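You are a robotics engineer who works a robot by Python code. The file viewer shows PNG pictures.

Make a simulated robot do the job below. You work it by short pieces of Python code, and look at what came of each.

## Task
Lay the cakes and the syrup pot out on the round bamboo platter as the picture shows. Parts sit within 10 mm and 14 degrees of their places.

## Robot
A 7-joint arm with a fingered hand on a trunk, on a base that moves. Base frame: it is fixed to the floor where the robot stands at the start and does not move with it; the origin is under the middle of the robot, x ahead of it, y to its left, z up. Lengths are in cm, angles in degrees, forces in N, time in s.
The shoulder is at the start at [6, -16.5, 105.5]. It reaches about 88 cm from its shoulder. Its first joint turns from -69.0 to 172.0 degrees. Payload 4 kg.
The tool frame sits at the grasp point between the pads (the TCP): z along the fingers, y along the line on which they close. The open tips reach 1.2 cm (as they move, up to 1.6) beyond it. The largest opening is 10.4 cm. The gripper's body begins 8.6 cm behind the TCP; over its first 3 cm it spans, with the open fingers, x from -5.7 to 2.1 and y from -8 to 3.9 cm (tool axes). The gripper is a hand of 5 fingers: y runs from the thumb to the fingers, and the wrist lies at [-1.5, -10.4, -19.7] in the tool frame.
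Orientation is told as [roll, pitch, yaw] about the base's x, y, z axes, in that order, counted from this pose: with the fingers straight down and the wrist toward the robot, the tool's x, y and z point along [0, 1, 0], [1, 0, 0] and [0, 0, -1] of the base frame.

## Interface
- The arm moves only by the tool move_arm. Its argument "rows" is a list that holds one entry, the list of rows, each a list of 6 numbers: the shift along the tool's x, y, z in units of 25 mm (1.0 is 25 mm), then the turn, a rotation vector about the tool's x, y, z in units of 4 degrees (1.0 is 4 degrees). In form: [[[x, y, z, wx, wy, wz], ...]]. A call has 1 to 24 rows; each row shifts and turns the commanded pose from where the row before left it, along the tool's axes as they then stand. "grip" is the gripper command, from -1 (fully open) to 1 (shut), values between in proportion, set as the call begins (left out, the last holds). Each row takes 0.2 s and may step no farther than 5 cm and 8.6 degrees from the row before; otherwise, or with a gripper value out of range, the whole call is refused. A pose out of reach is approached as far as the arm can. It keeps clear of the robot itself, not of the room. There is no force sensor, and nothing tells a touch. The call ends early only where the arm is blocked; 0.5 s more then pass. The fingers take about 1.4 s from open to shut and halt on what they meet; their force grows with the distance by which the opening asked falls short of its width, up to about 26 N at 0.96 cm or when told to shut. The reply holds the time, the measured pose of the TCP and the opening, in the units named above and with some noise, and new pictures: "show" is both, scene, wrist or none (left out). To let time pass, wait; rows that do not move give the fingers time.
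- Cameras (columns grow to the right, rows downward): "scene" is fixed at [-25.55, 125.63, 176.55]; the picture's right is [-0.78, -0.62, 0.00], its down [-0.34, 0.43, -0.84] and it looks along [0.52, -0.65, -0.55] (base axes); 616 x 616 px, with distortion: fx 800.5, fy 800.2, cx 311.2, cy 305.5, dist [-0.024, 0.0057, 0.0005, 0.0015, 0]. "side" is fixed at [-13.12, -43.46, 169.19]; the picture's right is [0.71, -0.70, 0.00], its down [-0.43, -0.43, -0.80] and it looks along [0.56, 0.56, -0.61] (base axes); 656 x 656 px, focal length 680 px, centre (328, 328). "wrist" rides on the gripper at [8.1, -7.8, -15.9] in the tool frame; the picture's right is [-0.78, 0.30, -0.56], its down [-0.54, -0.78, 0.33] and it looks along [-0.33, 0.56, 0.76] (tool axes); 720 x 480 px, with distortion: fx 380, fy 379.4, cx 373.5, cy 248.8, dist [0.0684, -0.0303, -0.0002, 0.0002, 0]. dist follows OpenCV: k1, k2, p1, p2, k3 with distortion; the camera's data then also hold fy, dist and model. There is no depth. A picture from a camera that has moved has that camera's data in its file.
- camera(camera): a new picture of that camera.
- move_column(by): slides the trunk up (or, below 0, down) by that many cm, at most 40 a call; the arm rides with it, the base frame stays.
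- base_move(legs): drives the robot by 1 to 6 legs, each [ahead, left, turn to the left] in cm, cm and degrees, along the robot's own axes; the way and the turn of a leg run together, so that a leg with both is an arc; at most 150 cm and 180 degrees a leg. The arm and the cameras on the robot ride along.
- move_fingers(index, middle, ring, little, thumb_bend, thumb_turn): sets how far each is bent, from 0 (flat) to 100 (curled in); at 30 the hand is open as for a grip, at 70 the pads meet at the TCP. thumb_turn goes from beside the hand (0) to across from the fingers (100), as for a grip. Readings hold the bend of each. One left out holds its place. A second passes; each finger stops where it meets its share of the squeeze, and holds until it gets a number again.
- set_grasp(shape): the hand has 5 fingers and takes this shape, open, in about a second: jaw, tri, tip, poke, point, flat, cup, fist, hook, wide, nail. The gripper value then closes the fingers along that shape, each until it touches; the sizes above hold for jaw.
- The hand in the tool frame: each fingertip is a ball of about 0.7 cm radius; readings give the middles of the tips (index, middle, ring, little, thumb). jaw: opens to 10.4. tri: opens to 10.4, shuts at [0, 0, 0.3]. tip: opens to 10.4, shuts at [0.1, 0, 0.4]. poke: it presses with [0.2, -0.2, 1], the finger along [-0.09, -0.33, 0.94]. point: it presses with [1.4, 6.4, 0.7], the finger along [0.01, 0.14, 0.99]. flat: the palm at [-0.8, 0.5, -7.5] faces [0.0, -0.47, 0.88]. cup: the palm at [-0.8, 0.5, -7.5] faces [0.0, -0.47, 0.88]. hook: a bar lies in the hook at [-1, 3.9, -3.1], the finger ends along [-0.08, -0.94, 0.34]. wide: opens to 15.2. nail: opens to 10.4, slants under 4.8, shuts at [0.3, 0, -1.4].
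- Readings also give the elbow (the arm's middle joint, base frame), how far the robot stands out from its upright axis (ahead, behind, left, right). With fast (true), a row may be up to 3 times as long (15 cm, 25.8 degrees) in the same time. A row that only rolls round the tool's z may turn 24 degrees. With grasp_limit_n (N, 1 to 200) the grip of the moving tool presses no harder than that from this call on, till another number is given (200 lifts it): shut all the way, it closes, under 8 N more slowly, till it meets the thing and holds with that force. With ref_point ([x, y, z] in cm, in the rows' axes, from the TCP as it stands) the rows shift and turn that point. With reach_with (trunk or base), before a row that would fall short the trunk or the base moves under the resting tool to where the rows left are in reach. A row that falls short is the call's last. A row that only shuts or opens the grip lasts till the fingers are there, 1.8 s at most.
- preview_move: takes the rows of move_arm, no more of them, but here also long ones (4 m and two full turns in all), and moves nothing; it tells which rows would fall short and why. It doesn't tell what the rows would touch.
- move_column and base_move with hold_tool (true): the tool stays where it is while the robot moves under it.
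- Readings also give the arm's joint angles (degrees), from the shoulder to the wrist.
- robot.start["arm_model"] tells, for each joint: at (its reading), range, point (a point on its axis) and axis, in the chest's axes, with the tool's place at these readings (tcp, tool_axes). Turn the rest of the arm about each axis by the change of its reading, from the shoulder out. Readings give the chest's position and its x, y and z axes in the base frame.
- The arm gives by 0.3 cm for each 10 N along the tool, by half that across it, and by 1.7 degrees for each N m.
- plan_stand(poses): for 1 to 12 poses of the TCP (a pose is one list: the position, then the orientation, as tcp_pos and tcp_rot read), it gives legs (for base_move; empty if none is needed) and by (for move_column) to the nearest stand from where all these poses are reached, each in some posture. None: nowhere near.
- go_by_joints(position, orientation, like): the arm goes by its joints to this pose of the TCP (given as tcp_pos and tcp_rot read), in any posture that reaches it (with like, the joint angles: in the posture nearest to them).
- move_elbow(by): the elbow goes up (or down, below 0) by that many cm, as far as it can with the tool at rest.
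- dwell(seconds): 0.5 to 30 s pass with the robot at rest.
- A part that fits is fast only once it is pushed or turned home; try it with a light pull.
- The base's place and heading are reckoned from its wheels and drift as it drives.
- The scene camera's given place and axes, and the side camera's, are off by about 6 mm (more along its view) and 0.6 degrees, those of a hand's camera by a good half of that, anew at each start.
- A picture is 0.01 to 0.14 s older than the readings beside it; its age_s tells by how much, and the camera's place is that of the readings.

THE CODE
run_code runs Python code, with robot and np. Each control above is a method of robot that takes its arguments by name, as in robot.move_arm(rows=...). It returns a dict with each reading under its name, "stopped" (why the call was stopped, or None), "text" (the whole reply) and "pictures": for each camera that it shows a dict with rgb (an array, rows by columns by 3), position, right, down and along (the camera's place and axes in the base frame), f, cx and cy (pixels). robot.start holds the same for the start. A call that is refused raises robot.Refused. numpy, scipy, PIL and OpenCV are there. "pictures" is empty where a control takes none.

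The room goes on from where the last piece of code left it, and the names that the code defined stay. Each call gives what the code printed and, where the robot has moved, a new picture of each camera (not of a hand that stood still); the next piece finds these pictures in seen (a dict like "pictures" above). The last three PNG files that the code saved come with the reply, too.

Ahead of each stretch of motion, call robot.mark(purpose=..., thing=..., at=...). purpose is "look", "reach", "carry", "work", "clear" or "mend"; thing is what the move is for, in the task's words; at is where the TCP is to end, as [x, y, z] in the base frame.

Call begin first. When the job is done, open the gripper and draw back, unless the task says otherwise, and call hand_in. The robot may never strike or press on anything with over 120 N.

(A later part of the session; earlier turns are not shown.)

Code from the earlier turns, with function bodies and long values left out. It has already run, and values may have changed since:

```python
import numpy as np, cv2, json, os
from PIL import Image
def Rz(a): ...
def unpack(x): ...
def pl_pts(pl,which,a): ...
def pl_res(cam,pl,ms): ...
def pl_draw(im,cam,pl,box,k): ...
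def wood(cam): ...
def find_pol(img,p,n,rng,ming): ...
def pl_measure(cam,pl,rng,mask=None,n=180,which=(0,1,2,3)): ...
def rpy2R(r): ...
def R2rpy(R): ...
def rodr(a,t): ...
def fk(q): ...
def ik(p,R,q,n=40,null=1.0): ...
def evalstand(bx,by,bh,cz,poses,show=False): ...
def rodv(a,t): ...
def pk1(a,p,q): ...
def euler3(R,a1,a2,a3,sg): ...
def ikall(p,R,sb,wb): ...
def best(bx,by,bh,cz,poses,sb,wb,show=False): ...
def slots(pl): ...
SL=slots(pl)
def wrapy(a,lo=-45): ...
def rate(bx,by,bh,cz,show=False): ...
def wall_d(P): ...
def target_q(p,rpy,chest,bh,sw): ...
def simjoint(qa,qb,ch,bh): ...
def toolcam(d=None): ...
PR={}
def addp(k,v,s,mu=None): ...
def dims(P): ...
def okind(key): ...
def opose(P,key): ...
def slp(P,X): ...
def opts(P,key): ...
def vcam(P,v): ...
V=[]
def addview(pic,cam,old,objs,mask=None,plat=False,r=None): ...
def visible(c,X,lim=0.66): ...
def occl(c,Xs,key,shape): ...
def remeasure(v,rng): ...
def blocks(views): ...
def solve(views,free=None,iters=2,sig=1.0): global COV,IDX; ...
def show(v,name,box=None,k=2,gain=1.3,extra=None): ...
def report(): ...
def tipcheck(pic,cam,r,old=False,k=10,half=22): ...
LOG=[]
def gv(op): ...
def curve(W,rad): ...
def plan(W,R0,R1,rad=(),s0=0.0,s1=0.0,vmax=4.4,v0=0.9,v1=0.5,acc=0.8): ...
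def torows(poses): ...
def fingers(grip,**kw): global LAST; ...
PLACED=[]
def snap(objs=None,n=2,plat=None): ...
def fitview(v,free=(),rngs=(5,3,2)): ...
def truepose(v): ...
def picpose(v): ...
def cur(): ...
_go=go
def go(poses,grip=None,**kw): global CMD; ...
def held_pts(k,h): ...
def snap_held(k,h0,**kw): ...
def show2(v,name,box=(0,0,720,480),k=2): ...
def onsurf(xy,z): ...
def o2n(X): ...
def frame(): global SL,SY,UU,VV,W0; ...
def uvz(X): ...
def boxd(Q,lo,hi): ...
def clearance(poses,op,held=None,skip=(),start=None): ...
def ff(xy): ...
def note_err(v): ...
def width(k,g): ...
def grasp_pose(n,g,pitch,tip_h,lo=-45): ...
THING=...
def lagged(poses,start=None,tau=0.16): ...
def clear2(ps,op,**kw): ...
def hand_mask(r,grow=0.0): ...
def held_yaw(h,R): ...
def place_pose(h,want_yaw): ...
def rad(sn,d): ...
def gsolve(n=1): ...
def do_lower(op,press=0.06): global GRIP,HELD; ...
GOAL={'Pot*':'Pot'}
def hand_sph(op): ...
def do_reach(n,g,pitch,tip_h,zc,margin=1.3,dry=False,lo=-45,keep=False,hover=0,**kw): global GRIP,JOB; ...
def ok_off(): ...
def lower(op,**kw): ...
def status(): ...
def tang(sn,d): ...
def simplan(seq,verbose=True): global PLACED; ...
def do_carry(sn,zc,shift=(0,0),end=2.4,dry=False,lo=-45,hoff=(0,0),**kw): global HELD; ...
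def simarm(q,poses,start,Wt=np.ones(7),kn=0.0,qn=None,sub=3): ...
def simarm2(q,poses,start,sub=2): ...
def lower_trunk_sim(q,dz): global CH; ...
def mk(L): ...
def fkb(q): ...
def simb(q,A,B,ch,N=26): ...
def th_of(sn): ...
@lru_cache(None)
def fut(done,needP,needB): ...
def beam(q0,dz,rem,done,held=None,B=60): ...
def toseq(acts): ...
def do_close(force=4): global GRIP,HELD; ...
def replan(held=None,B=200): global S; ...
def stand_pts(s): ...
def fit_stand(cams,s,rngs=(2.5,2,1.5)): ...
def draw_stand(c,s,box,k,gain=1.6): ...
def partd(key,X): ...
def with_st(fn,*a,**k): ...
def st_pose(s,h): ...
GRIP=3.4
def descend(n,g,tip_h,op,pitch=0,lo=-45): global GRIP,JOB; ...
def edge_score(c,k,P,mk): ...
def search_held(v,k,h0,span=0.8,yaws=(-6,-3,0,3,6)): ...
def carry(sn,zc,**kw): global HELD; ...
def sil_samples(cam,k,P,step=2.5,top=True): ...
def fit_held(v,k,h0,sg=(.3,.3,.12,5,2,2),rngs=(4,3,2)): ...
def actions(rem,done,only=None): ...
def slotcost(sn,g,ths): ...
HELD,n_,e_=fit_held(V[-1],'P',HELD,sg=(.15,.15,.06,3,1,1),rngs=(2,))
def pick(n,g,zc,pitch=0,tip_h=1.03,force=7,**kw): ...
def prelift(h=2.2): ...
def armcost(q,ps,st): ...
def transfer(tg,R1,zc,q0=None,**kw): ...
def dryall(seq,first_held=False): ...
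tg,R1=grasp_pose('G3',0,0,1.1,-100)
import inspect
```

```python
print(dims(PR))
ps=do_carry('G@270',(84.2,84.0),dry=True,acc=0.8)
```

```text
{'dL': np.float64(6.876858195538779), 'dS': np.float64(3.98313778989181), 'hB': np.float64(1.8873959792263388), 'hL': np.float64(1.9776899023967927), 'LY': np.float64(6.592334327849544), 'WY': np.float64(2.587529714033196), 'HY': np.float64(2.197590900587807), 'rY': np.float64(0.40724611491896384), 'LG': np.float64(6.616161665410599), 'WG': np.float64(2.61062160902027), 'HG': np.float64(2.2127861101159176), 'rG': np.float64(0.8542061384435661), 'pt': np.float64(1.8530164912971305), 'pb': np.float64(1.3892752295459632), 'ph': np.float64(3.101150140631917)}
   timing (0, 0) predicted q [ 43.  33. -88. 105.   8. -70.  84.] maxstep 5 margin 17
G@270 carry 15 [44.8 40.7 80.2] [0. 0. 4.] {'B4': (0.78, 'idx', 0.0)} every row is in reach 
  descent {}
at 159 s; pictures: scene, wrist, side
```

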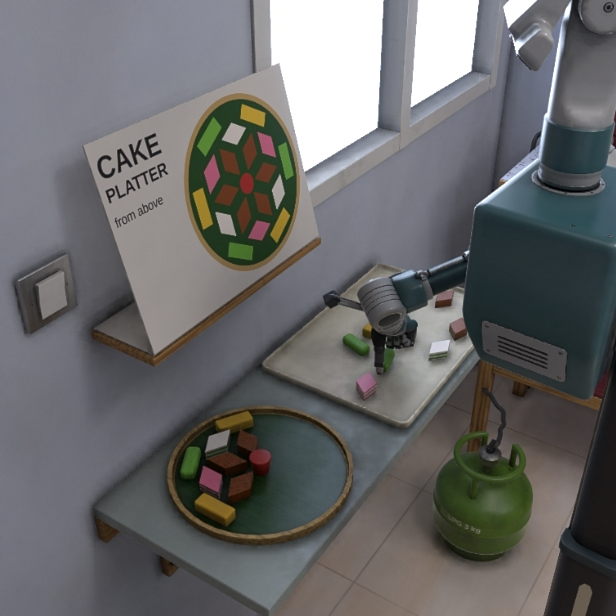

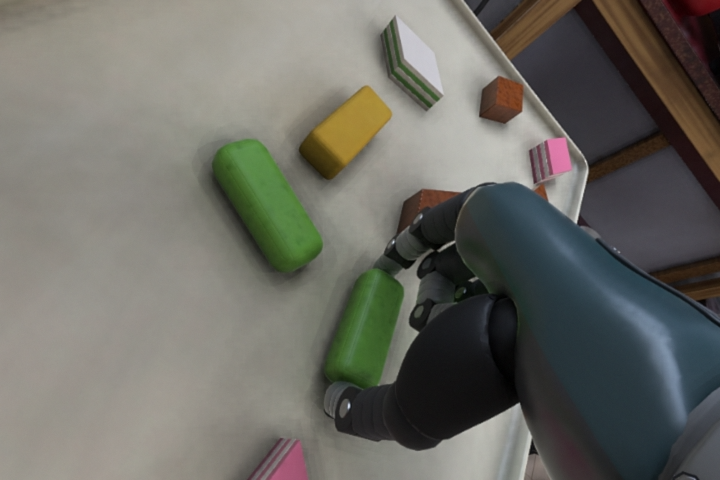

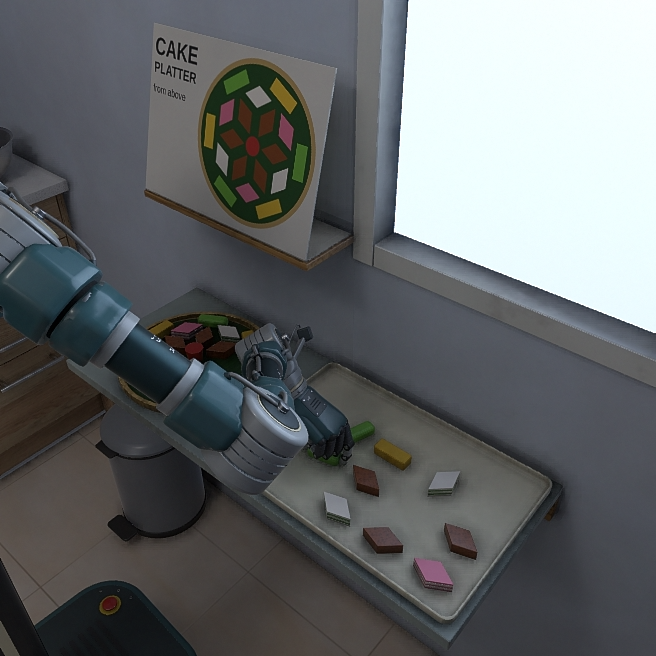

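```python
carry('G@270',(84.2,84.0))
```

```text
timing (0, 0) predicted q [ 43.  33. -88. 105.   8. -70.  84.] maxstep 5 margin 17
G@270 carry 15 [44.8 40.7 80.2] [0. 0. 4.] {'B4': (0.78, 'idx', 0.0)} every row is in reach 
  descent {}
t=162.9 n=15 tcp=[44.95, 40.69, 82.64] [0.1, 0.3, 3.8] err=[0.08 0.02 0.17] [0.1 0.3 0.1] open=5.03 q=[43.7, 33.2, -88.8, 105.2, 8.0, -70.9, 84.6] elb=[26.45, 8.52, 110.72] 
held [ -0.09  -0.44   1.47 179.69  -0.16  -0.08] 84 0.13
fit (450, 0.17)
err [-0.09  0.07  0.22] slip [ 0.02 -0.21  0.02 -1.33  0.03 -0.11]
Traceback (most recent call last):
  File "code81", line 1, in <module>
    carry('G@270',(84.2,84.0))
    ~~~~~^^^^^^^^^^^^^^^^^^^^^
  File "code65", line 7, in carry
    assert abs(LAST['opening']-JOB['w'])<0.5,'grip changed'
           ^^^^^^^^^^^^^^^^^^^^^^^^^^^^^^^^^
AssertionError: grip changed
at 163 s; pictures: scene, wrist, side, a.png
```

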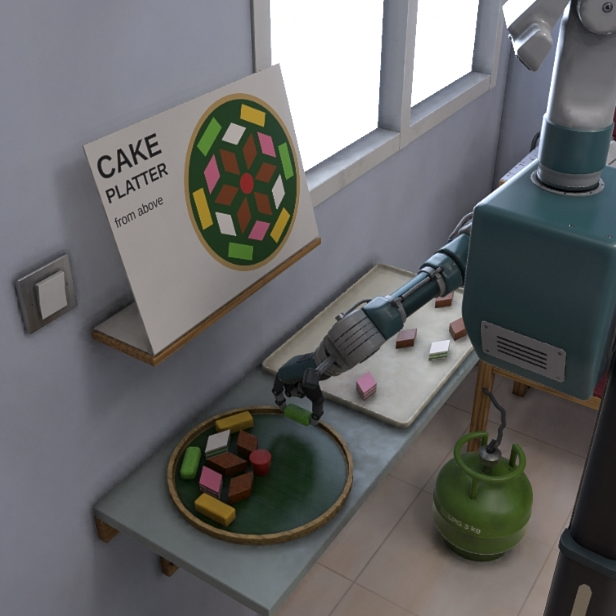

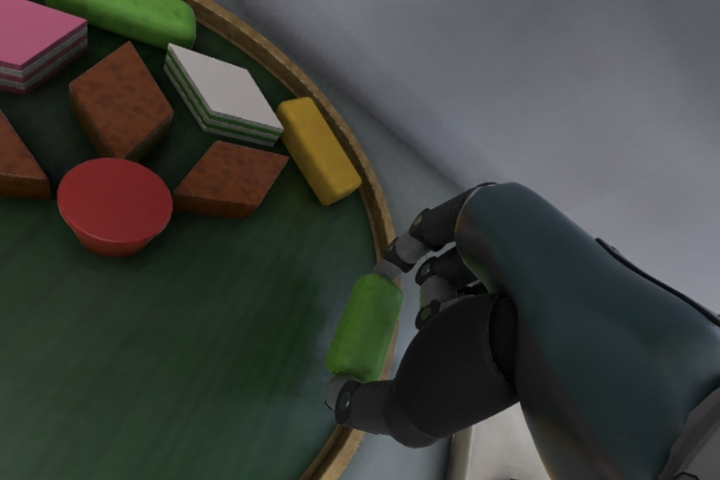

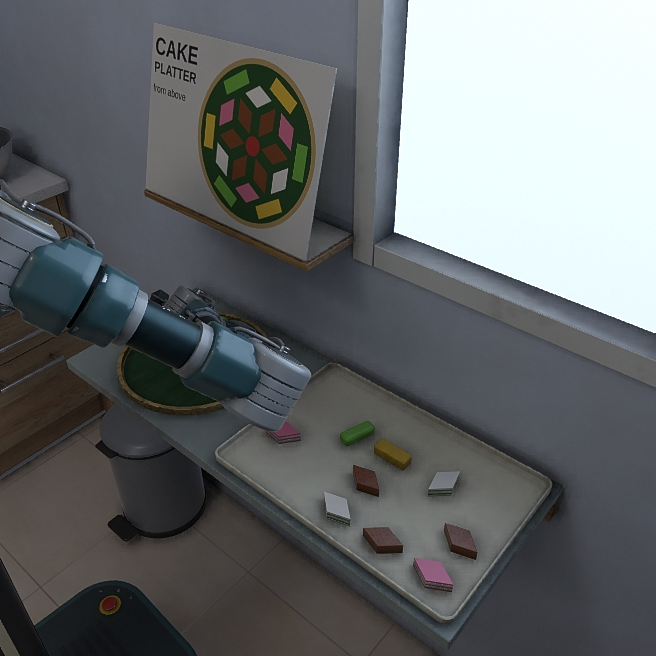

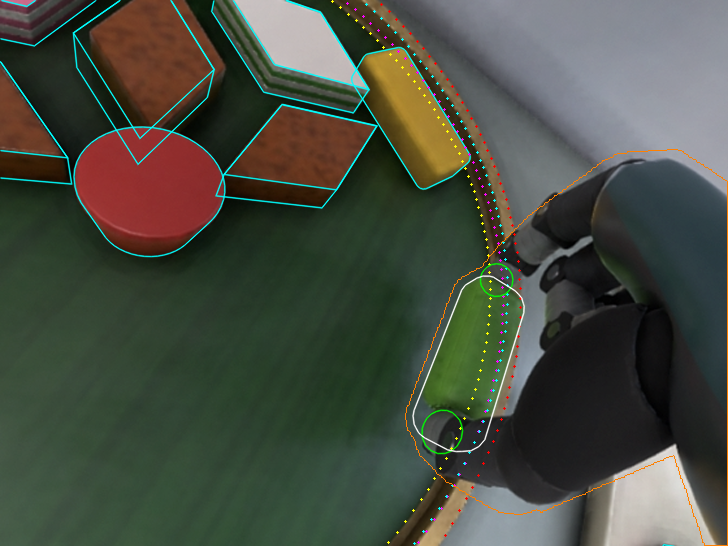

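```python
for L in LOG[-45:]:
    r=L['r']; print(r['clock'],r['tcp_pos'],r['opening'],r['fingertips'][0],r['fingertips'][4],'move' if L['poses'] else 'fing')
print(V[-1].keys())
def crop(v,box,s):
    im=v['rgb'] if 'rgb' in v else v['im']
    return cv2.resize(np.asarray(im)[box[1]:box[3],box[0]:box[2]],None,fx=s,fy=s,interpolation=cv2.INTER_CUBIC)
try:
    Image.fromarray(np.hstack([crop(v,(300,230,440,440),4) for v in V[-3:]]).astype(np.uint8)).save('c.png')
except Exception as e: print(e)
s=seen['scene']['rgb']; Image.fromarray(cv2.resize(s[370:450,255:345],None,fx=9,fy=9,interpolation=cv2.INTER_CUBIC)).save('d.png')
```

```text
52.6 [58.71, 15.79, 79.97] 3.18 [0.1, 2.24, 0.41] [-0.03, -2.27, 0.3] fing
56.0 [48.47, 50.22, 82.5] 3.15 [-0.03, 2.21, 0.38] [0.06, -2.29, 0.28] move
57.3 [48.71, 50.06, 80.06] 3.18 [-0.03, 2.21, 0.38] [0.06, -2.29, 0.28] move
59.1 [48.86, 50.14, 79.89] 4.66 [-0.01, 2.98, 0.44] [-0.03, -3.2, 0.3] fing
63.0 [59.48, 6.61, 80.0] 4.66 [-0.01, 2.98, 0.44] [-0.03, -3.2, 0.3] move
64.6 [59.52, 6.61, 79.99] 2.97 [-0.04, 2.17, 0.41] [0.06, -2.42, 0.28] fing
69.1 [52.92, 53.44, 82.52] 3.0 [-0.04, 2.17, 0.41] [0.06, -2.42, 0.28] move
70.4 [53.01, 53.27, 80.23] 3.0 [-0.04, 2.17, 0.41] [0.06, -2.42, 0.28] move
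71.9 [52.98, 53.3, 80.23] 4.64 [-0.01, 3.1, 0.36] [0.0, -3.19, 0.33] fing
75.4 [36.2, 14.02, 80.13] 4.64 [-0.01, 3.1, 0.36] [0.0, -3.19, 0.33] move
77.0 [36.19, 13.98, 80.13] 3.0 [0.01, 2.02, 0.37] [-0.02, -2.51, 0.32] fing
80.5 [48.45, 56.17, 83.85] 2.93 [0.01, 2.02, 0.37] [-0.02, -2.51, 0.32] move
81.8 [48.01, 55.8, 80.51] 2.98 [0.01, 2.02, 0.37] [-0.02, -2.51, 0.32] move
83.4 [47.99, 55.8, 80.38] 3.88 [-0.06, 2.72, 0.36] [0.12, -2.77, 0.3] fing
88.6 [61.2, -11.83, 82.31] 3.92 [-0.06, 2.72, 0.36] [0.12, -2.77, 0.3] move
89.9 [60.93, -11.53, 80.28] 4.56 [0.04, 3.11, 0.39] [0.01, -3.11, 0.34] move
91.4 [60.93, -11.56, 80.31] 2.94 [-0.02, 2.29, 0.46] [0.04, -2.35, 0.32] fing
97.0 [47.53, 60.87, 82.76] 0.0 [0.13, 0.38, 0.45] [-0.1, -0.74, 0.44] move
102.1 [55.78, -0.75, 83.95] 3.52 [0.08, 2.38, 0.36] [0.03, -2.49, 0.28] move
103.6 [55.39, -0.1, 81.18] 3.52 [0.08, 2.38, 0.36] [0.03, -2.49, 0.28] move
106.2 [55.45, 0.01, 80.98] 1.81 [0.05, 1.68, 0.4] [-0.03, -1.36, 0.24] fing
108.7 [56.71, 8.08, 81.36] 1.84 [-0.05, 1.65, 0.39] [-0.03, -1.36, 0.24] move
110.3 [56.71, 8.03, 80.98] 3.47 [0.03, 2.45, 0.35] [-0.01, -2.36, 0.3] fing
112.4 [59.6, 6.67, 82.47] 3.45 [0.03, 2.45, 0.35] [0.0, -2.53, 0.3] move
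113.7 [59.6, 7.07, 79.91] 4.66 [0.0, 3.18, 0.42] [-0.01, -3.01, 0.29] move
115.3 [59.64, 7.06, 79.92] 2.9 [0.01, 2.18, 0.4] [0.02, -2.23, 0.28] fing
116.4 [59.65, 6.85, 81.37] 2.92 [0.01, 2.18, 0.4] [0.02, -2.23, 0.28] move
121.1 [47.26, 60.9, 82.61] 2.91 [0.01, 2.18, 0.4] [0.02, -2.23, 0.28] move
122.4 [47.23, 60.98, 80.03] 2.91 [0.01, 2.18, 0.4] [0.02, -2.23, 0.28] move
124.0 [47.18, 60.95, 80.02] 4.72 [-0.05, 3.11, 0.38] [-0.06, -3.19, 0.35] fing
129.5 [60.22, -2.41, 79.86] 4.73 [-0.05, 3.11, 0.38] [-0.06, -3.19, 0.35] move
131.1 [60.19, -2.42, 79.85] 2.8 [-0.07, 2.05, 0.36] [0.02, -2.46, 0.35] fing
136.2 [43.06, 58.46, 83.36] 2.65 [-0.07, 2.05, 0.36] [-0.03, -2.29, 0.36] move
137.4 [42.88, 58.45, 80.05] 2.65 [-0.07, 2.05, 0.36] [-0.03, -2.29, 0.36] move
138.7 [42.84, 58.21, 79.81] 3.86 [0.02, 2.71, 0.45] [0.04, -2.87, 0.23] fing
139.5 [43.0, 58.21, 82.18] 3.72 [0.01, 2.57, 0.33] [-0.03, -2.66, 0.22] move
142.3 [35.57, 32.43, 79.6] 8.1 [-0.08, 4.6, 0.42] [-0.01, -4.65, 0.25] move
144.9 [35.36, 32.57, 79.61] 5.95 [0.03, 3.62, 0.36] [0.04, -3.96, 0.31] fing
148.5 [42.43, 64.53, 82.35] 5.95 [0.03, 3.62, 0.36] [0.04, -3.96, 0.31] move
150.2 [43.04, 64.69, 80.02] 5.96 [0.03, 3.62, 0.36] [-0.06, -4.06, 0.33] move
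151.8 [42.88, 64.64, 79.92] 7.8 [-0.04, 4.7, 0.37] [0.03, -4.75, 0.27] fing
156.7 [43.38, 14.62, 82.52] 7.8 [-0.04, 4.7, 0.37] [0.03, -4.75, 0.27] move
157.9 [43.61, 14.53, 80.02] 7.8 [-0.04, 4.7, 0.37] [0.03, -4.75, 0.27] move
159.5 [43.63, 14.55, 80.05] 5.82 [-0.01, 3.5, 0.43] [-0.04, -3.62, 0.3] fing
162.9 [44.95, 40.69, 82.64] 5.03 [-0.02, 3.2, 0.47] [0.16, -3.4, 0.26] move
dict_keys(['id', 'pic', 'cam', 'old', 'objs', 'mask', 'plat', 'r', 'M', 'PM', 'held', 'F'])
'im'
at 163 s; pictures: d.png
```

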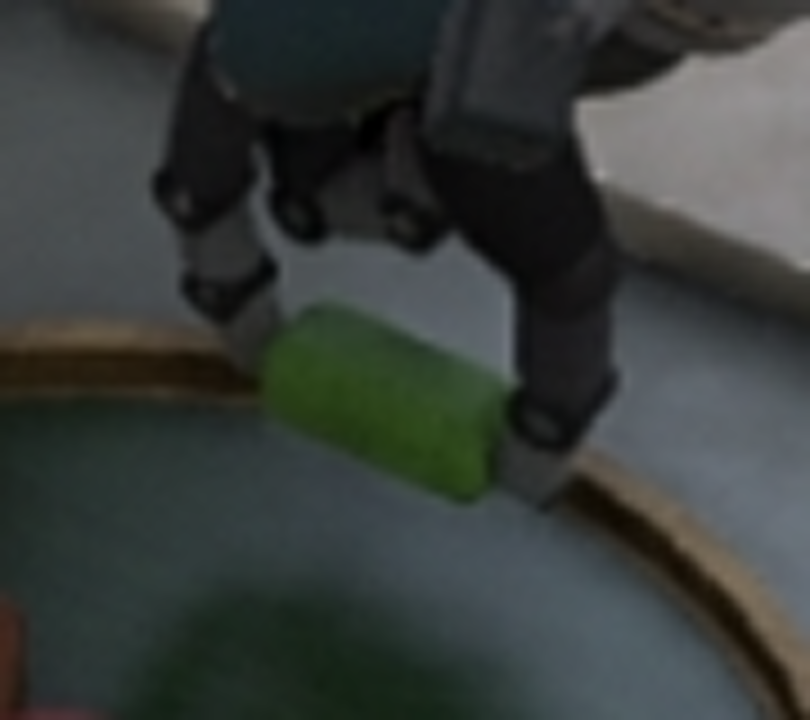

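```python
def crop(v,box,s):
    im=v['pic']['rgb']
    return cv2.resize(np.asarray(im)[box[1]:box[3],box[0]:box[2]],None,fx=s,fy=s,interpolation=cv2.INTER_CUBIC)
print([v['id'] for v in V[-6:]])
r=robot.camera(camera='wrist'); print(r['text'][:600])
im=r['pictures']['wrist']['rgb']
ims=[crop(v,(300,230,440,440),3) for v in V[-3:]]+[cv2.resize(im[230:440,300:440],None,fx=3,fy=3,interpolation=cv2.INTER_CUBIC)]
Image.fromarray((255*(np.hstack(ims)/255.)**0.7).astype(np.uint8)).save('c.png')
for L in LOG[:-45]:
    r=L['r']; print(r['clock'],r['tcp_pos'],r['opening'],'move' if L['poses'] else 'fing')
```

```text
['51', '52', '53', '54', '55', '56']
taken
14.0 [52.88, -10.69, 81.38] 5.35 move
14.6 [52.99, -10.98, 80.9] 4.33 move
15.8 [52.97, -11.02, 80.91] 2.93 fing
20.9 [43.47, 52.52, 83.23] 2.92 move
22.2 [43.69, 52.43, 80.89] 2.95 move
23.7 [43.73, 52.36, 80.83] 4.38 fing
27.1 [57.87, 25.01, 80.3] 4.41 move
28.8 [57.85, 25.0, 80.33] 1.69 fing
31.6 [54.86, 47.29, 82.65] 1.75 move
32.6 [54.44, 47.51, 80.48] 1.76 move
34.2 [54.48, 47.49, 80.48] 3.01 fing
36.8 [50.23, 24.38, 82.25] 3.02 move
37.9 [50.49, 24.46, 80.13] 3.77 move
39.5 [50.5, 24.44, 80.15] 2.3 fing
42.6 [53.3, 59.53, 82.77] 2.18 move
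44.3 [53.4, 59.53, 80.14] 2.18 move
46.0 [53.29, 59.41, 80.0] 2.72 fing
50.0 [58.79, 15.72, 82.02] 3.13 move
51.1 [58.68, 15.79, 79.93] 4.66 move
at 163 s; pictures: c.png
```

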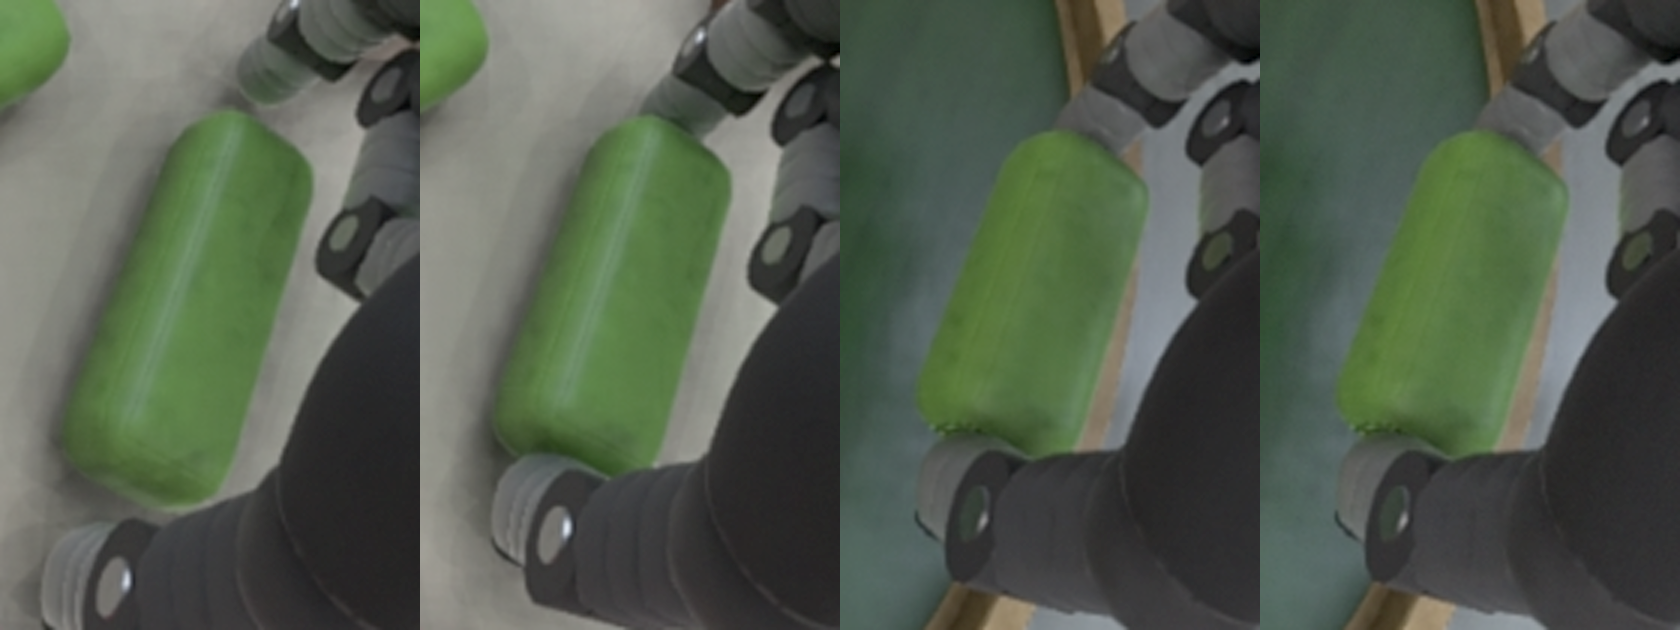

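```python
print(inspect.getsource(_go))
def do_lower(op,press=0.06,ease=None):
    global HELD,GRIP
    n,k=JOB['n'],JOB['k']; q=SL[JOB['slot']].copy(); q[:2]+=JOB['shift']; JOB['goal']=q
    p,R=cur(); tp,tR=truepose(V[-1]); h=HELD.copy()
    d=(q[3]-held_yaw(h,tR)+90)%180-90; R1=Rz(d)@R; tg=onsurf(q[:2],PR['pl'][6])-Rz(d)@tR@h[:3]-[0,0,press]; dp=tg-tp
    e=p+dp; m=np.r_[e[:2],p[2]-0.7]
    print('lower',dp.round(2),'turn',round(d,1),clearance([(tg,Rz(d)@tR)],op-0.2,start=(tg+[0,0,.1],Rz(d)@tR)))
    assert np.linalg.norm(dp[:2])<0.9 and abs(d)<8
    go(plan([p,m,e],R,R1,[0.3],s1=1.2,v0=0.8,v1=0.35,acc=0.4),**({'grasp_limit_n':ease} if ease else {}))
    robot.mark(purpose='clear',thing=THING[k],at=[float(x) for x in (tg+[0,0,3]).round(1)])
    fingers(gv(op)); GRIP=op
    addp('o'+n+'*',[q[0],q[1],q[3]],[1,1,20]); PLACED.append(n+'*'); GOAL[n+'*']=JOB['slot']
    v=snap(); print('fit',fitview(v,['o'+n+'*'])); o=PR['o'+n+'*']; s=SL[JOB['slot']]
    print(n,'placed: off slot',(o[:2]-s[:2]).round(2),'deg',round((o[2]-s[3]+90)%180-90,1)); return v
assert '**kw' in inspect.getsource(_go).split('move_arm')[1].split('\n')[0]
HELD[1]=-0.12
lower(7.9,ease=3.5)
Image.fromarray((255*(np.hstack([crop(v,(300,230,440,440),3) for v in V[-4:]])/255.)**0.7).astype(np.uint8)).save('c.png')
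```

```text
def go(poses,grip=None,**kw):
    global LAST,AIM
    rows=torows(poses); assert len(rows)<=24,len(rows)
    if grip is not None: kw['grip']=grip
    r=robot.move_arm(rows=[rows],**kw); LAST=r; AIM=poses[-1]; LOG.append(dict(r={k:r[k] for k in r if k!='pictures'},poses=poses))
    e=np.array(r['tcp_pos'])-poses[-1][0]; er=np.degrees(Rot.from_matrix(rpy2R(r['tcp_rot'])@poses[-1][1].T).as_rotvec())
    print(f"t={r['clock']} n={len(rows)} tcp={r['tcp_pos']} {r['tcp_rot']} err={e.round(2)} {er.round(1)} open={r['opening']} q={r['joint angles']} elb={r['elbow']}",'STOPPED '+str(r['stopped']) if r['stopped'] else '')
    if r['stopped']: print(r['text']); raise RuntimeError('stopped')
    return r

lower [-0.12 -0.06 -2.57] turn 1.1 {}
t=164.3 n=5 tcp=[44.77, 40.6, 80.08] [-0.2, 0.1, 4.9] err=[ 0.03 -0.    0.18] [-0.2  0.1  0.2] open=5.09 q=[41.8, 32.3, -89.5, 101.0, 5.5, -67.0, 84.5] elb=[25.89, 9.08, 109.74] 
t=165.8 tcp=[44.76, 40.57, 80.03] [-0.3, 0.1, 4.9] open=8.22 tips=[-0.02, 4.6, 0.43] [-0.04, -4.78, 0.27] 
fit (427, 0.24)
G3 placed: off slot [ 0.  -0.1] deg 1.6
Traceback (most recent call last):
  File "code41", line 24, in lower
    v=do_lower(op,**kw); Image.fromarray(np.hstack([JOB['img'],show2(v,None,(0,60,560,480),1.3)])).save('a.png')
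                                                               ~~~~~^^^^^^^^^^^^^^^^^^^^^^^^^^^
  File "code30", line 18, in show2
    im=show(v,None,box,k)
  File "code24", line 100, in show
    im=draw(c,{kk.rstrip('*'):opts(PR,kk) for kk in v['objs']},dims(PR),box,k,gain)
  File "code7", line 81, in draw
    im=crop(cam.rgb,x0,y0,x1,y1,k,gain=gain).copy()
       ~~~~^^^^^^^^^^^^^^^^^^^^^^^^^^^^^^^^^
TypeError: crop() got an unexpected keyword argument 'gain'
at 166 s; pictures: scene, wrist, side
```

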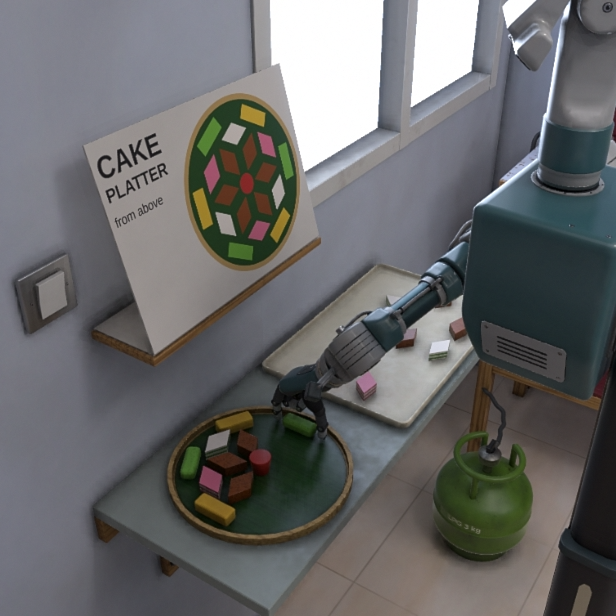

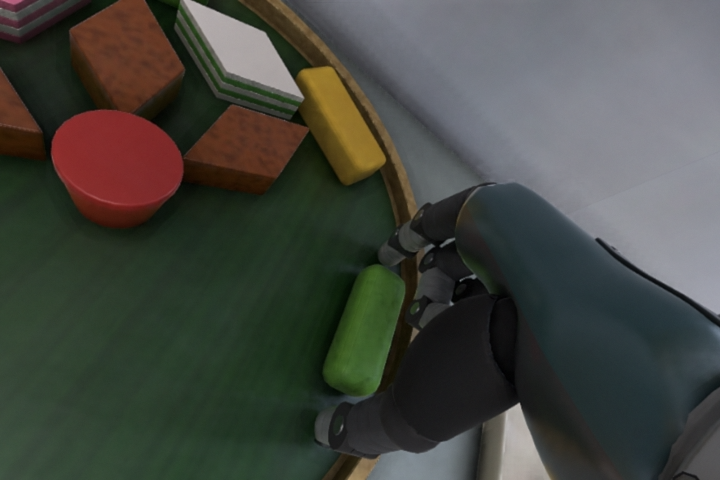

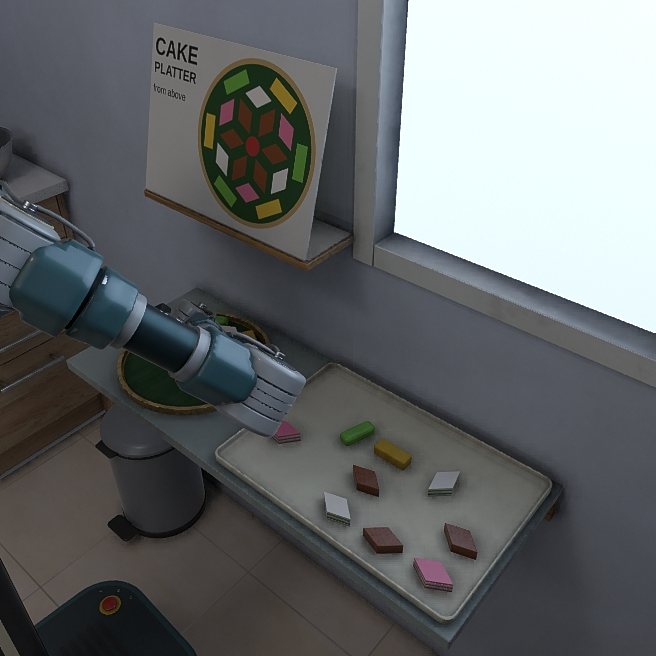

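```python
import re
zoomv=crop
def crop(im,x0,y0,x1,y1,k,name=None,gain=1.0):
    c=im[y0:y1,x0:x1].astype(np.float32)*gain
    c=cv2.resize(np.clip(c,0,255).astype(np.uint8),None,fx=k,fy=k,interpolation=cv2.INTER_CUBIC)
    if name: Image.fromarray(c).save(name)
    return c
Image.fromarray((255*(np.hstack([zoomv(v,(300,230,440,440),3) for v in V[-4:]])/255.)**0.7).astype(np.uint8)).save('c.png')
Image.fromarray(show2(V[-1],None,(0,0,560,480),2)).save('a.png')
```

```text
at 166 s; pictures: c.png, a.png
```

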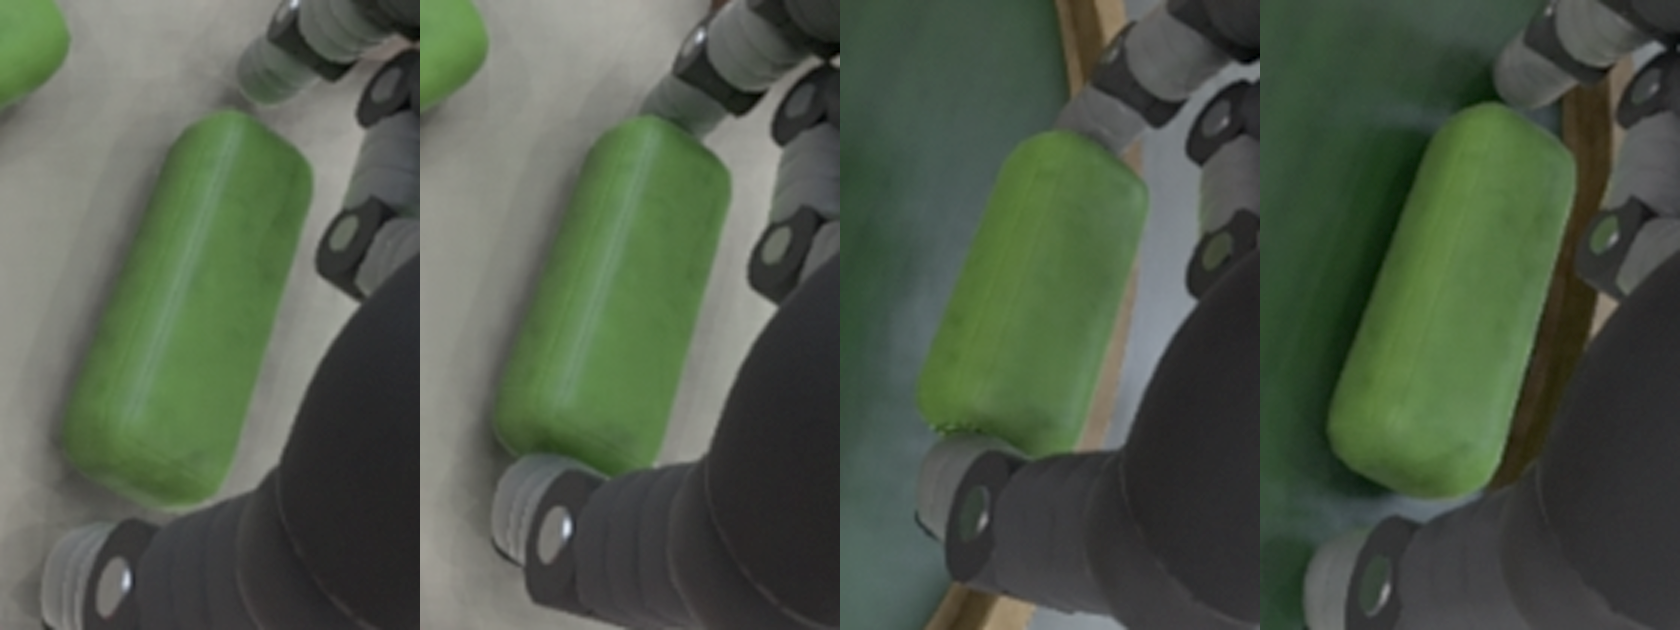

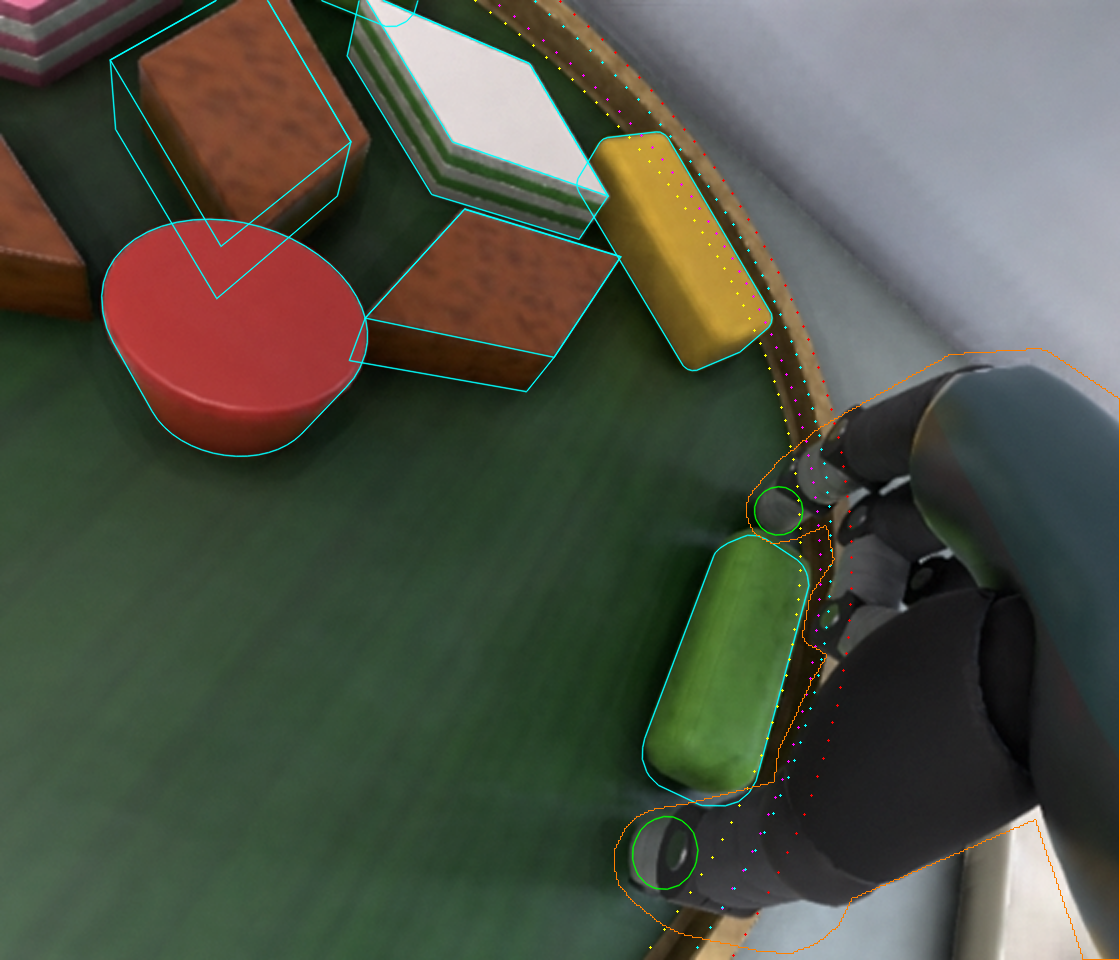

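```python
old=PR['oB3*'].copy()
vs=[v for v in V if 'B3*' in v['objs']]
print([(v['id'],np.round(v['r']['tcp_pos'],0).tolist()) for v in vs if v.get('plat')])
pv_=[v for v in vs if v.get('plat')]
def patch(v,name,half=70,k=3):
    c=vcam(PR,v); q=PR['o'+name]; u=c.proj(np.array([[q[0],q[1],80.0]]))[0] if hasattr(c,'proj') else None
    x0=int(np.clip(u[0]-half,0,720-2*half)); y0=int(np.clip(u[1]-half,0,480-2*half))
    return show(v,None,(x0,y0,x0+2*half,y0+2*half),k)
ims_=[patch(v,'B3*',70,2) for v in pv_]
while len(ims_)%5: ims_.append(np.zeros_like(ims_[0]))
Image.fromarray(np.vstack([np.hstack(ims_[i:i+5]) for i in range(0,len(ims_),5)])).save('a.png')
```

```text
[('31', [48.0, 56.0, 80.0]), ('35', [48.0, 61.0, 83.0]), ('43', [47.0, 61.0, 83.0]), ('44', [47.0, 61.0, 80.0]), ('47', [43.0, 58.0, 83.0]), ('48', [43.0, 58.0, 80.0]), ('49', [36.0, 32.0, 80.0]), ('50', [35.0, 33.0, 80.0]), ('51', [42.0, 65.0, 82.0]), ('52', [43.0, 65.0, 80.0]), ('56', [45.0, 41.0, 83.0]), ('57', [45.0, 41.0, 80.0])]
at 166 s; pictures: a.png
```

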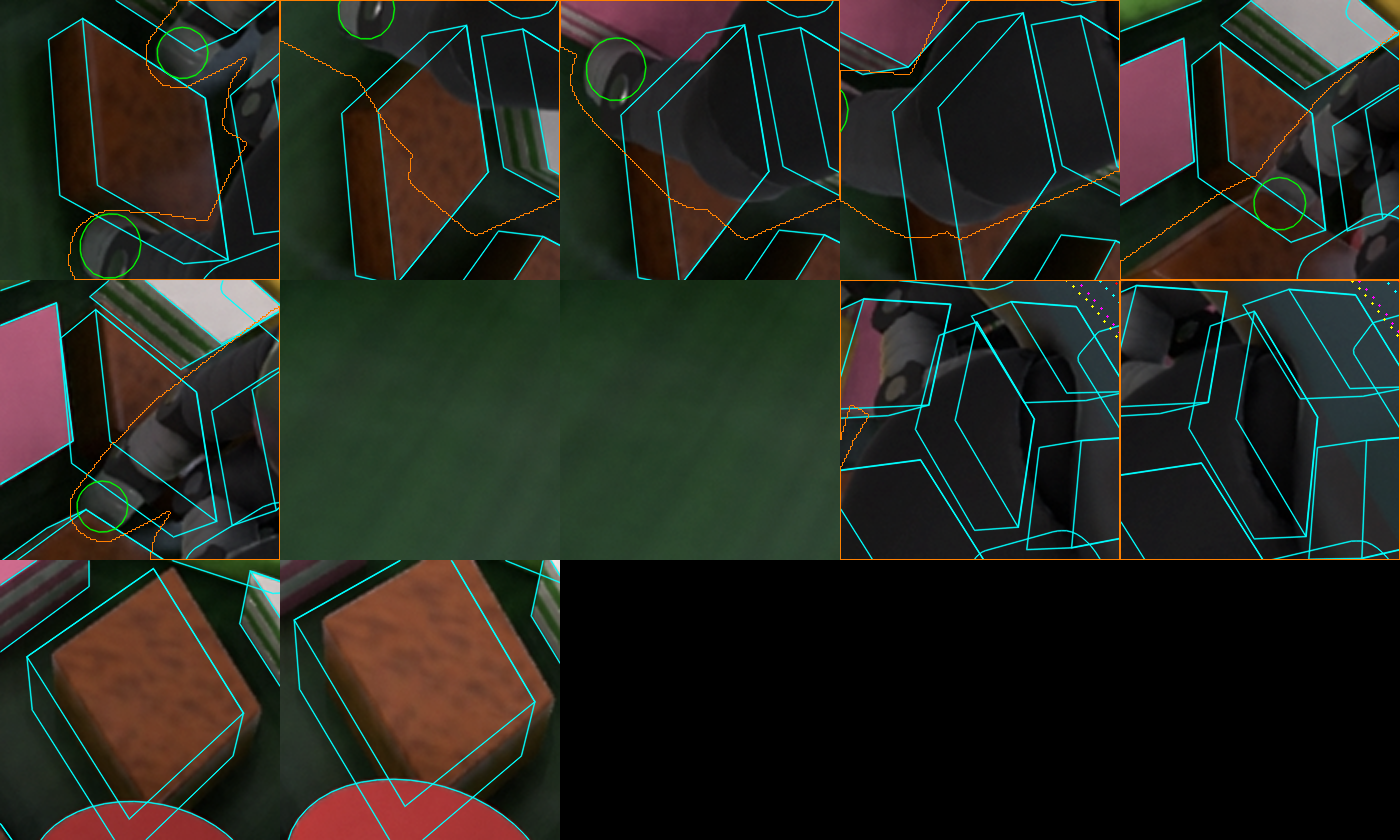

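```python
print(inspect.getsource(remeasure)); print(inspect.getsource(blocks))
def forget(name,upto):
    for v in V:
        if int(re.sub(r'\D','',v['id']) or 0)<=upto and name in v['objs']:
            v['objs']=[o for o in v['objs'] if o!=name]
            if isinstance(v.get('M'),dict): v['M'].pop(name,None)
print(type(V[-1]['M']), [v['id'] for v in V])
```

```text
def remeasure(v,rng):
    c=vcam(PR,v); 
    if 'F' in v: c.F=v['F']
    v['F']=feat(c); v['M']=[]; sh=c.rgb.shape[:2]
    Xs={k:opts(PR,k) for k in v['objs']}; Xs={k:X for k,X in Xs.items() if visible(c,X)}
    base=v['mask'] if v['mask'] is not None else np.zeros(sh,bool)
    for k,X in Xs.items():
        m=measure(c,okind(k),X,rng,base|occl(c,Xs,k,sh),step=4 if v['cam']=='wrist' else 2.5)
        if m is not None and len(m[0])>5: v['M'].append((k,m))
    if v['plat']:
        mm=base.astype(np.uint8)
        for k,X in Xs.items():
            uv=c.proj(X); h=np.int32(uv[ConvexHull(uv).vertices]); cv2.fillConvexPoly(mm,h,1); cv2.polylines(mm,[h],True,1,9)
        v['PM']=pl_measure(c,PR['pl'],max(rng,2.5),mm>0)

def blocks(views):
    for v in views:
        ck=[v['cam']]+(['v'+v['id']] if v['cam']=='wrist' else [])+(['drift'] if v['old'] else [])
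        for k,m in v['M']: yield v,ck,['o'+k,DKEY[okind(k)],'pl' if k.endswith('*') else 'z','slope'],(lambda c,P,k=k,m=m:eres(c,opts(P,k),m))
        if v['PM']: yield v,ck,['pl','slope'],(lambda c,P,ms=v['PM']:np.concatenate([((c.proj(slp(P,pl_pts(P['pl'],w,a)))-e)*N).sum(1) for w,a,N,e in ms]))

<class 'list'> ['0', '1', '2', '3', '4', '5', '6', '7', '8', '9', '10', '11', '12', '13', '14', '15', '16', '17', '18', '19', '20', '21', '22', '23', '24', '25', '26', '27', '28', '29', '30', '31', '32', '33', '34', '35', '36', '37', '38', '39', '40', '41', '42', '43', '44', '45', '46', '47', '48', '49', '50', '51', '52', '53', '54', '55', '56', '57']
at 166 s; pictures: none, as the robot has not moved
```

```python
def forget(name,upto):
    for v in V:
        if int(v['id'])<=upto and name in v['objs']:
            v['objs']=[o for o in v['objs'] if o!=name]; v['M']=[(k,m) for k,m in v['M'] if k!=name]
def refit(name,views,guess=None):
    if guess is not None: PR['o'+name]=np.array(guess,float)
    for rng in (7,5,3,2):
        for v in views: remeasure(v,rng)
        solve(views,free=['o'+name]+['v'+v['id'] for v in views if v['cam']=='wrist'],sig=max(1,rng/3))
forget('B3*',55); refit('B3*',V[-2:],PR['oB3*']+[0.45,-0.25,0]); gsolve(); status()
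Image.fromarray(np.hstack([show(v,None,(0,0,400,300),2) for v in V[-2:]])).save('a.png')
```

```text
Pot* Pot     off [-0.02 -0.  ] = 0.02 cm, 0.0 deg
Y1*  Y@330   off [-0.21  0.12] = 0.24 cm, -0.1 deg
G1*  G@30    off [-0.12  0.04] = 0.13 cm, -0.2 deg
B1*  B@330   off [ 0.03 -0.02] = 0.04 cm, -0.7 deg
W1*  W@0     off [ 0.32 -0.06] = 0.32 cm, -0.0 deg
B3*  B@30    off [0.07 0.01] = 0.07 cm, -1.4 deg
P4*  P@60    off [-0.03 -0.02] = 0.04 cm, 0.2 deg
B2*  B@90    off [-0.29  0.09] = 0.30 cm, 1.3 deg
Y3*  Y@90    off [ 0.22 -0.03] = 0.22 cm, 0.4 deg
G3*  G@270   off [ 0.   -0.09] = 0.09 cm, 1.5 deg
at 166 s; pictures: a.png
```

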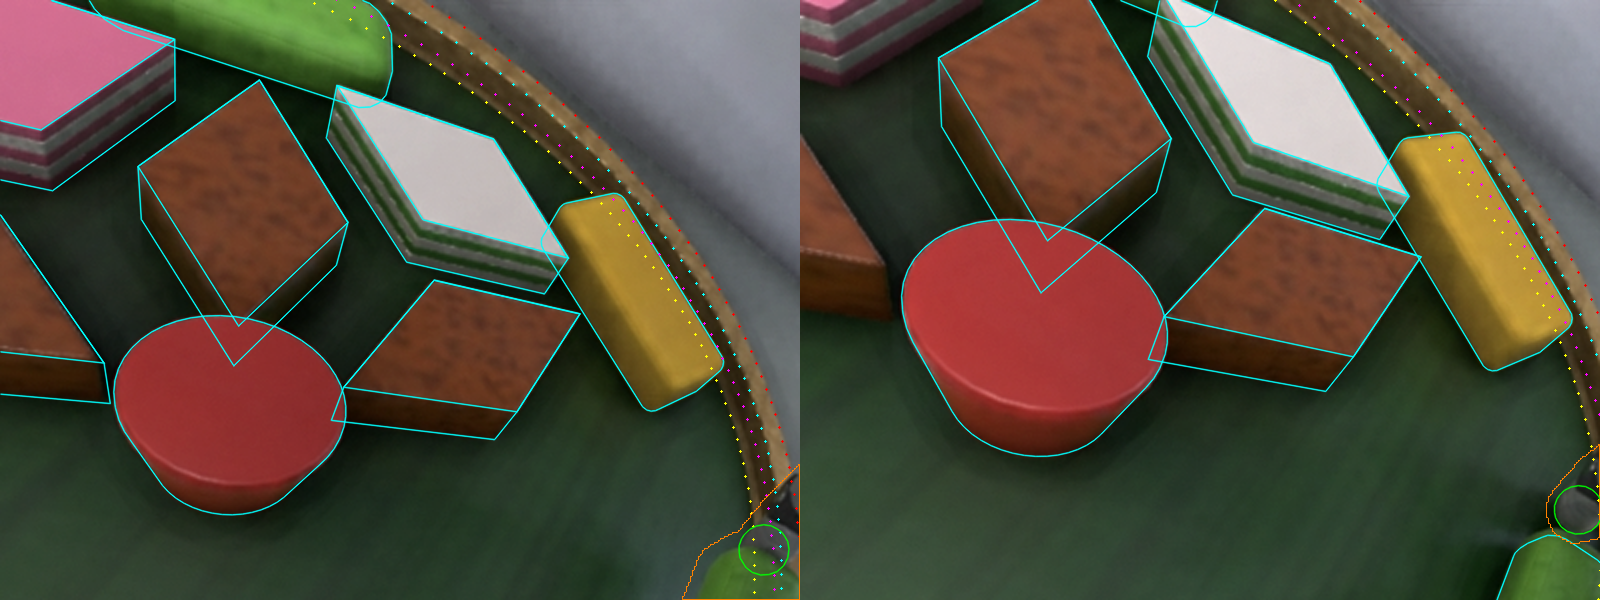

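```python
v48=[v for v in V if v['id']=='48'][0]; tp,tR=truepose(v48)
for op_ in (3.75,3.86,4.0,4.2):
    S=hand_sph(op_); X=S[:,:3]@tR.T+tp
    print(op_,(partd('B3*',X)-S[:,3])[:9].round(2),S[0].round(2))
print(v48['r']['fingertips'])
ps=do_reach('W3',60,0,1.03,(84.2,84.0),dry=True,hover=2.2,up=2.4,dn=2.2)
```

```text
3.75 [1.04 0.95 0.42 1.61 5.58 6.23 7.18 6.4  7.17] [0.   2.55 0.42 0.62]
3.86 [0.98 0.89 0.36 1.6  5.58 6.29 7.24 6.46 7.22] [0.   2.6  0.42 0.62]
4.0 [0.91 0.82 0.3  1.59 5.58 6.36 7.31 6.53 7.28] [0.   2.67 0.42 0.62]
4.2 [0.81 0.72 0.2  1.58 5.58 6.46 7.41 6.62 7.37] [0.   2.77 0.42 0.62]
[[0.02, 2.71, 0.45], [-0.97, -0.3, -5.82], [-2.49, -0.35, -6.65], [-3.74, -0.55, -7.07], [0.04, -2.87, 0.23]]
   timing (0, 0) predicted q [ 29.  77. -83. 112.   6. -58. 116.] maxstep 6 margin 25
W3 reach 14 [36.7  4.7 79.9] [  0.   0. -38.] op 4.73 {} left: (0.55, 'thumb', 0.0) every row is in reach
  descent {'W3': (0.7, 'thumb', np.int64(0))}
at 166 s; pictures: scene, wrist, side
```

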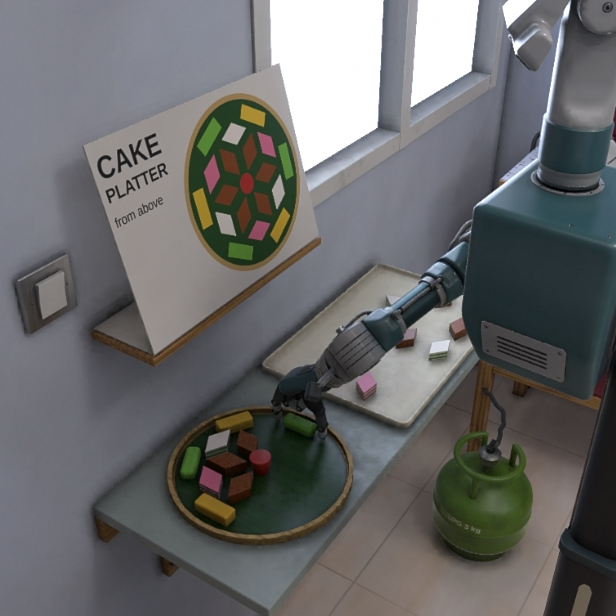

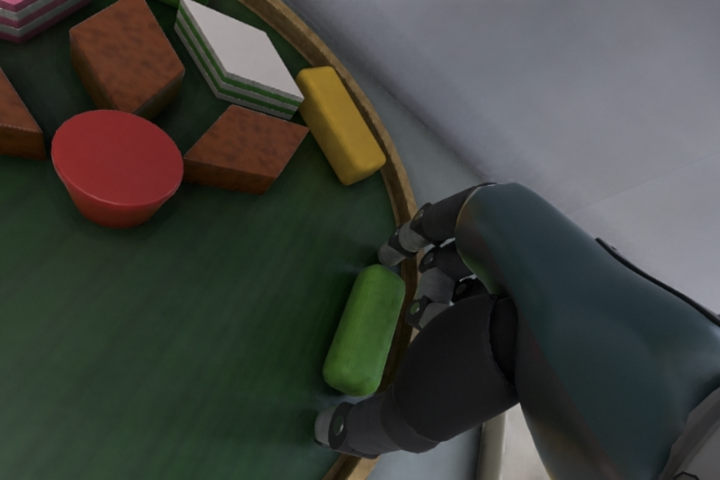

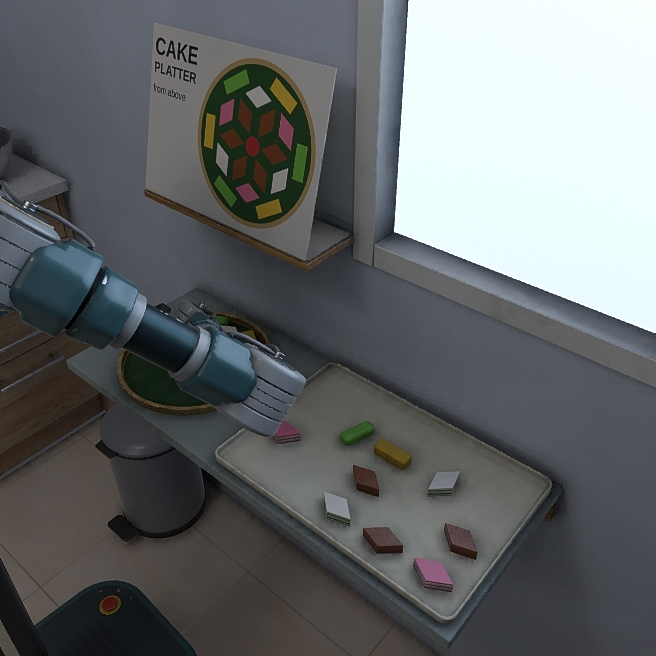

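```python
pick('W3',60,(84.2,84.0),hover=2.2,up=2.4,dn=2.2,force=6)
ps=do_carry('W@120',(84.2,84.2),dry=True,acc=0.8)
```

```text
timing (0, 0) predicted q [ 29.  77. -83. 112.   6. -58. 116.] maxstep 6 margin 25
W3 reach 14 [36.7  4.7 79.9] [  0.   0. -38.] op 4.73 {} left: (0.55, 'thumb', 0.0) every row is in reach
  descent {'W3': (0.7, 'thumb', np.int64(0))}
t=169.0 n=14 tcp=[36.99, 4.68, 81.93] [-0.1, 0.3, -37.3] err=[ 0.26  0.01 -0.07] [0.1 0.3 0.3] open=8.22 q=[29.5, 76.6, -82.7, 112.4, 6.1, -58.4, 115.4] elb=[11.5, -7.32, 123.39] 
fit (369, 0.26)
t=170.3 n=4 tcp=[36.67, 4.7, 79.98] [-0.1, 0.2, -37.3] err=[ 0.17 -0.08  0.05] [0.  0.2 0. ] open=4.83 q=[27.8, 74.2, -83.1, 109.3, 3.7, -57.4, 117.2] elb=[11.91, -6.88, 122.13] 
fit (360, 0.23)
part off pinch (tool) [ 0.09  0.01 -0.  ] err [ 0.09 -0.09 -0.01]
t=171.9 tcp=[36.68, 4.68, 80.0] [-0.1, 0.2, -37.3] open=2.9 tips=[0.02, 2.18, 0.32] [0.03, -2.42, 0.33] 
exp  [  0.09  -0.1    1.41 119.7   -0.17   0.06]
held [  0.11  -0.07   1.4  119.34   0.14  -0.04] 81 0.12
   timing (0, 0) predicted q [  77.    3. -129.   82.   98.  -14.  -23.] maxstep 16 margin 14
W@120 carry 24 [38.5 60.1 80.1] [ 0.  0. 95.] {} every row is in reach 
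  descent {'Y3*': (0.84, 'idx', np.int64(0))}
at 172 s; pictures: scene, wrist, side, b.png
```

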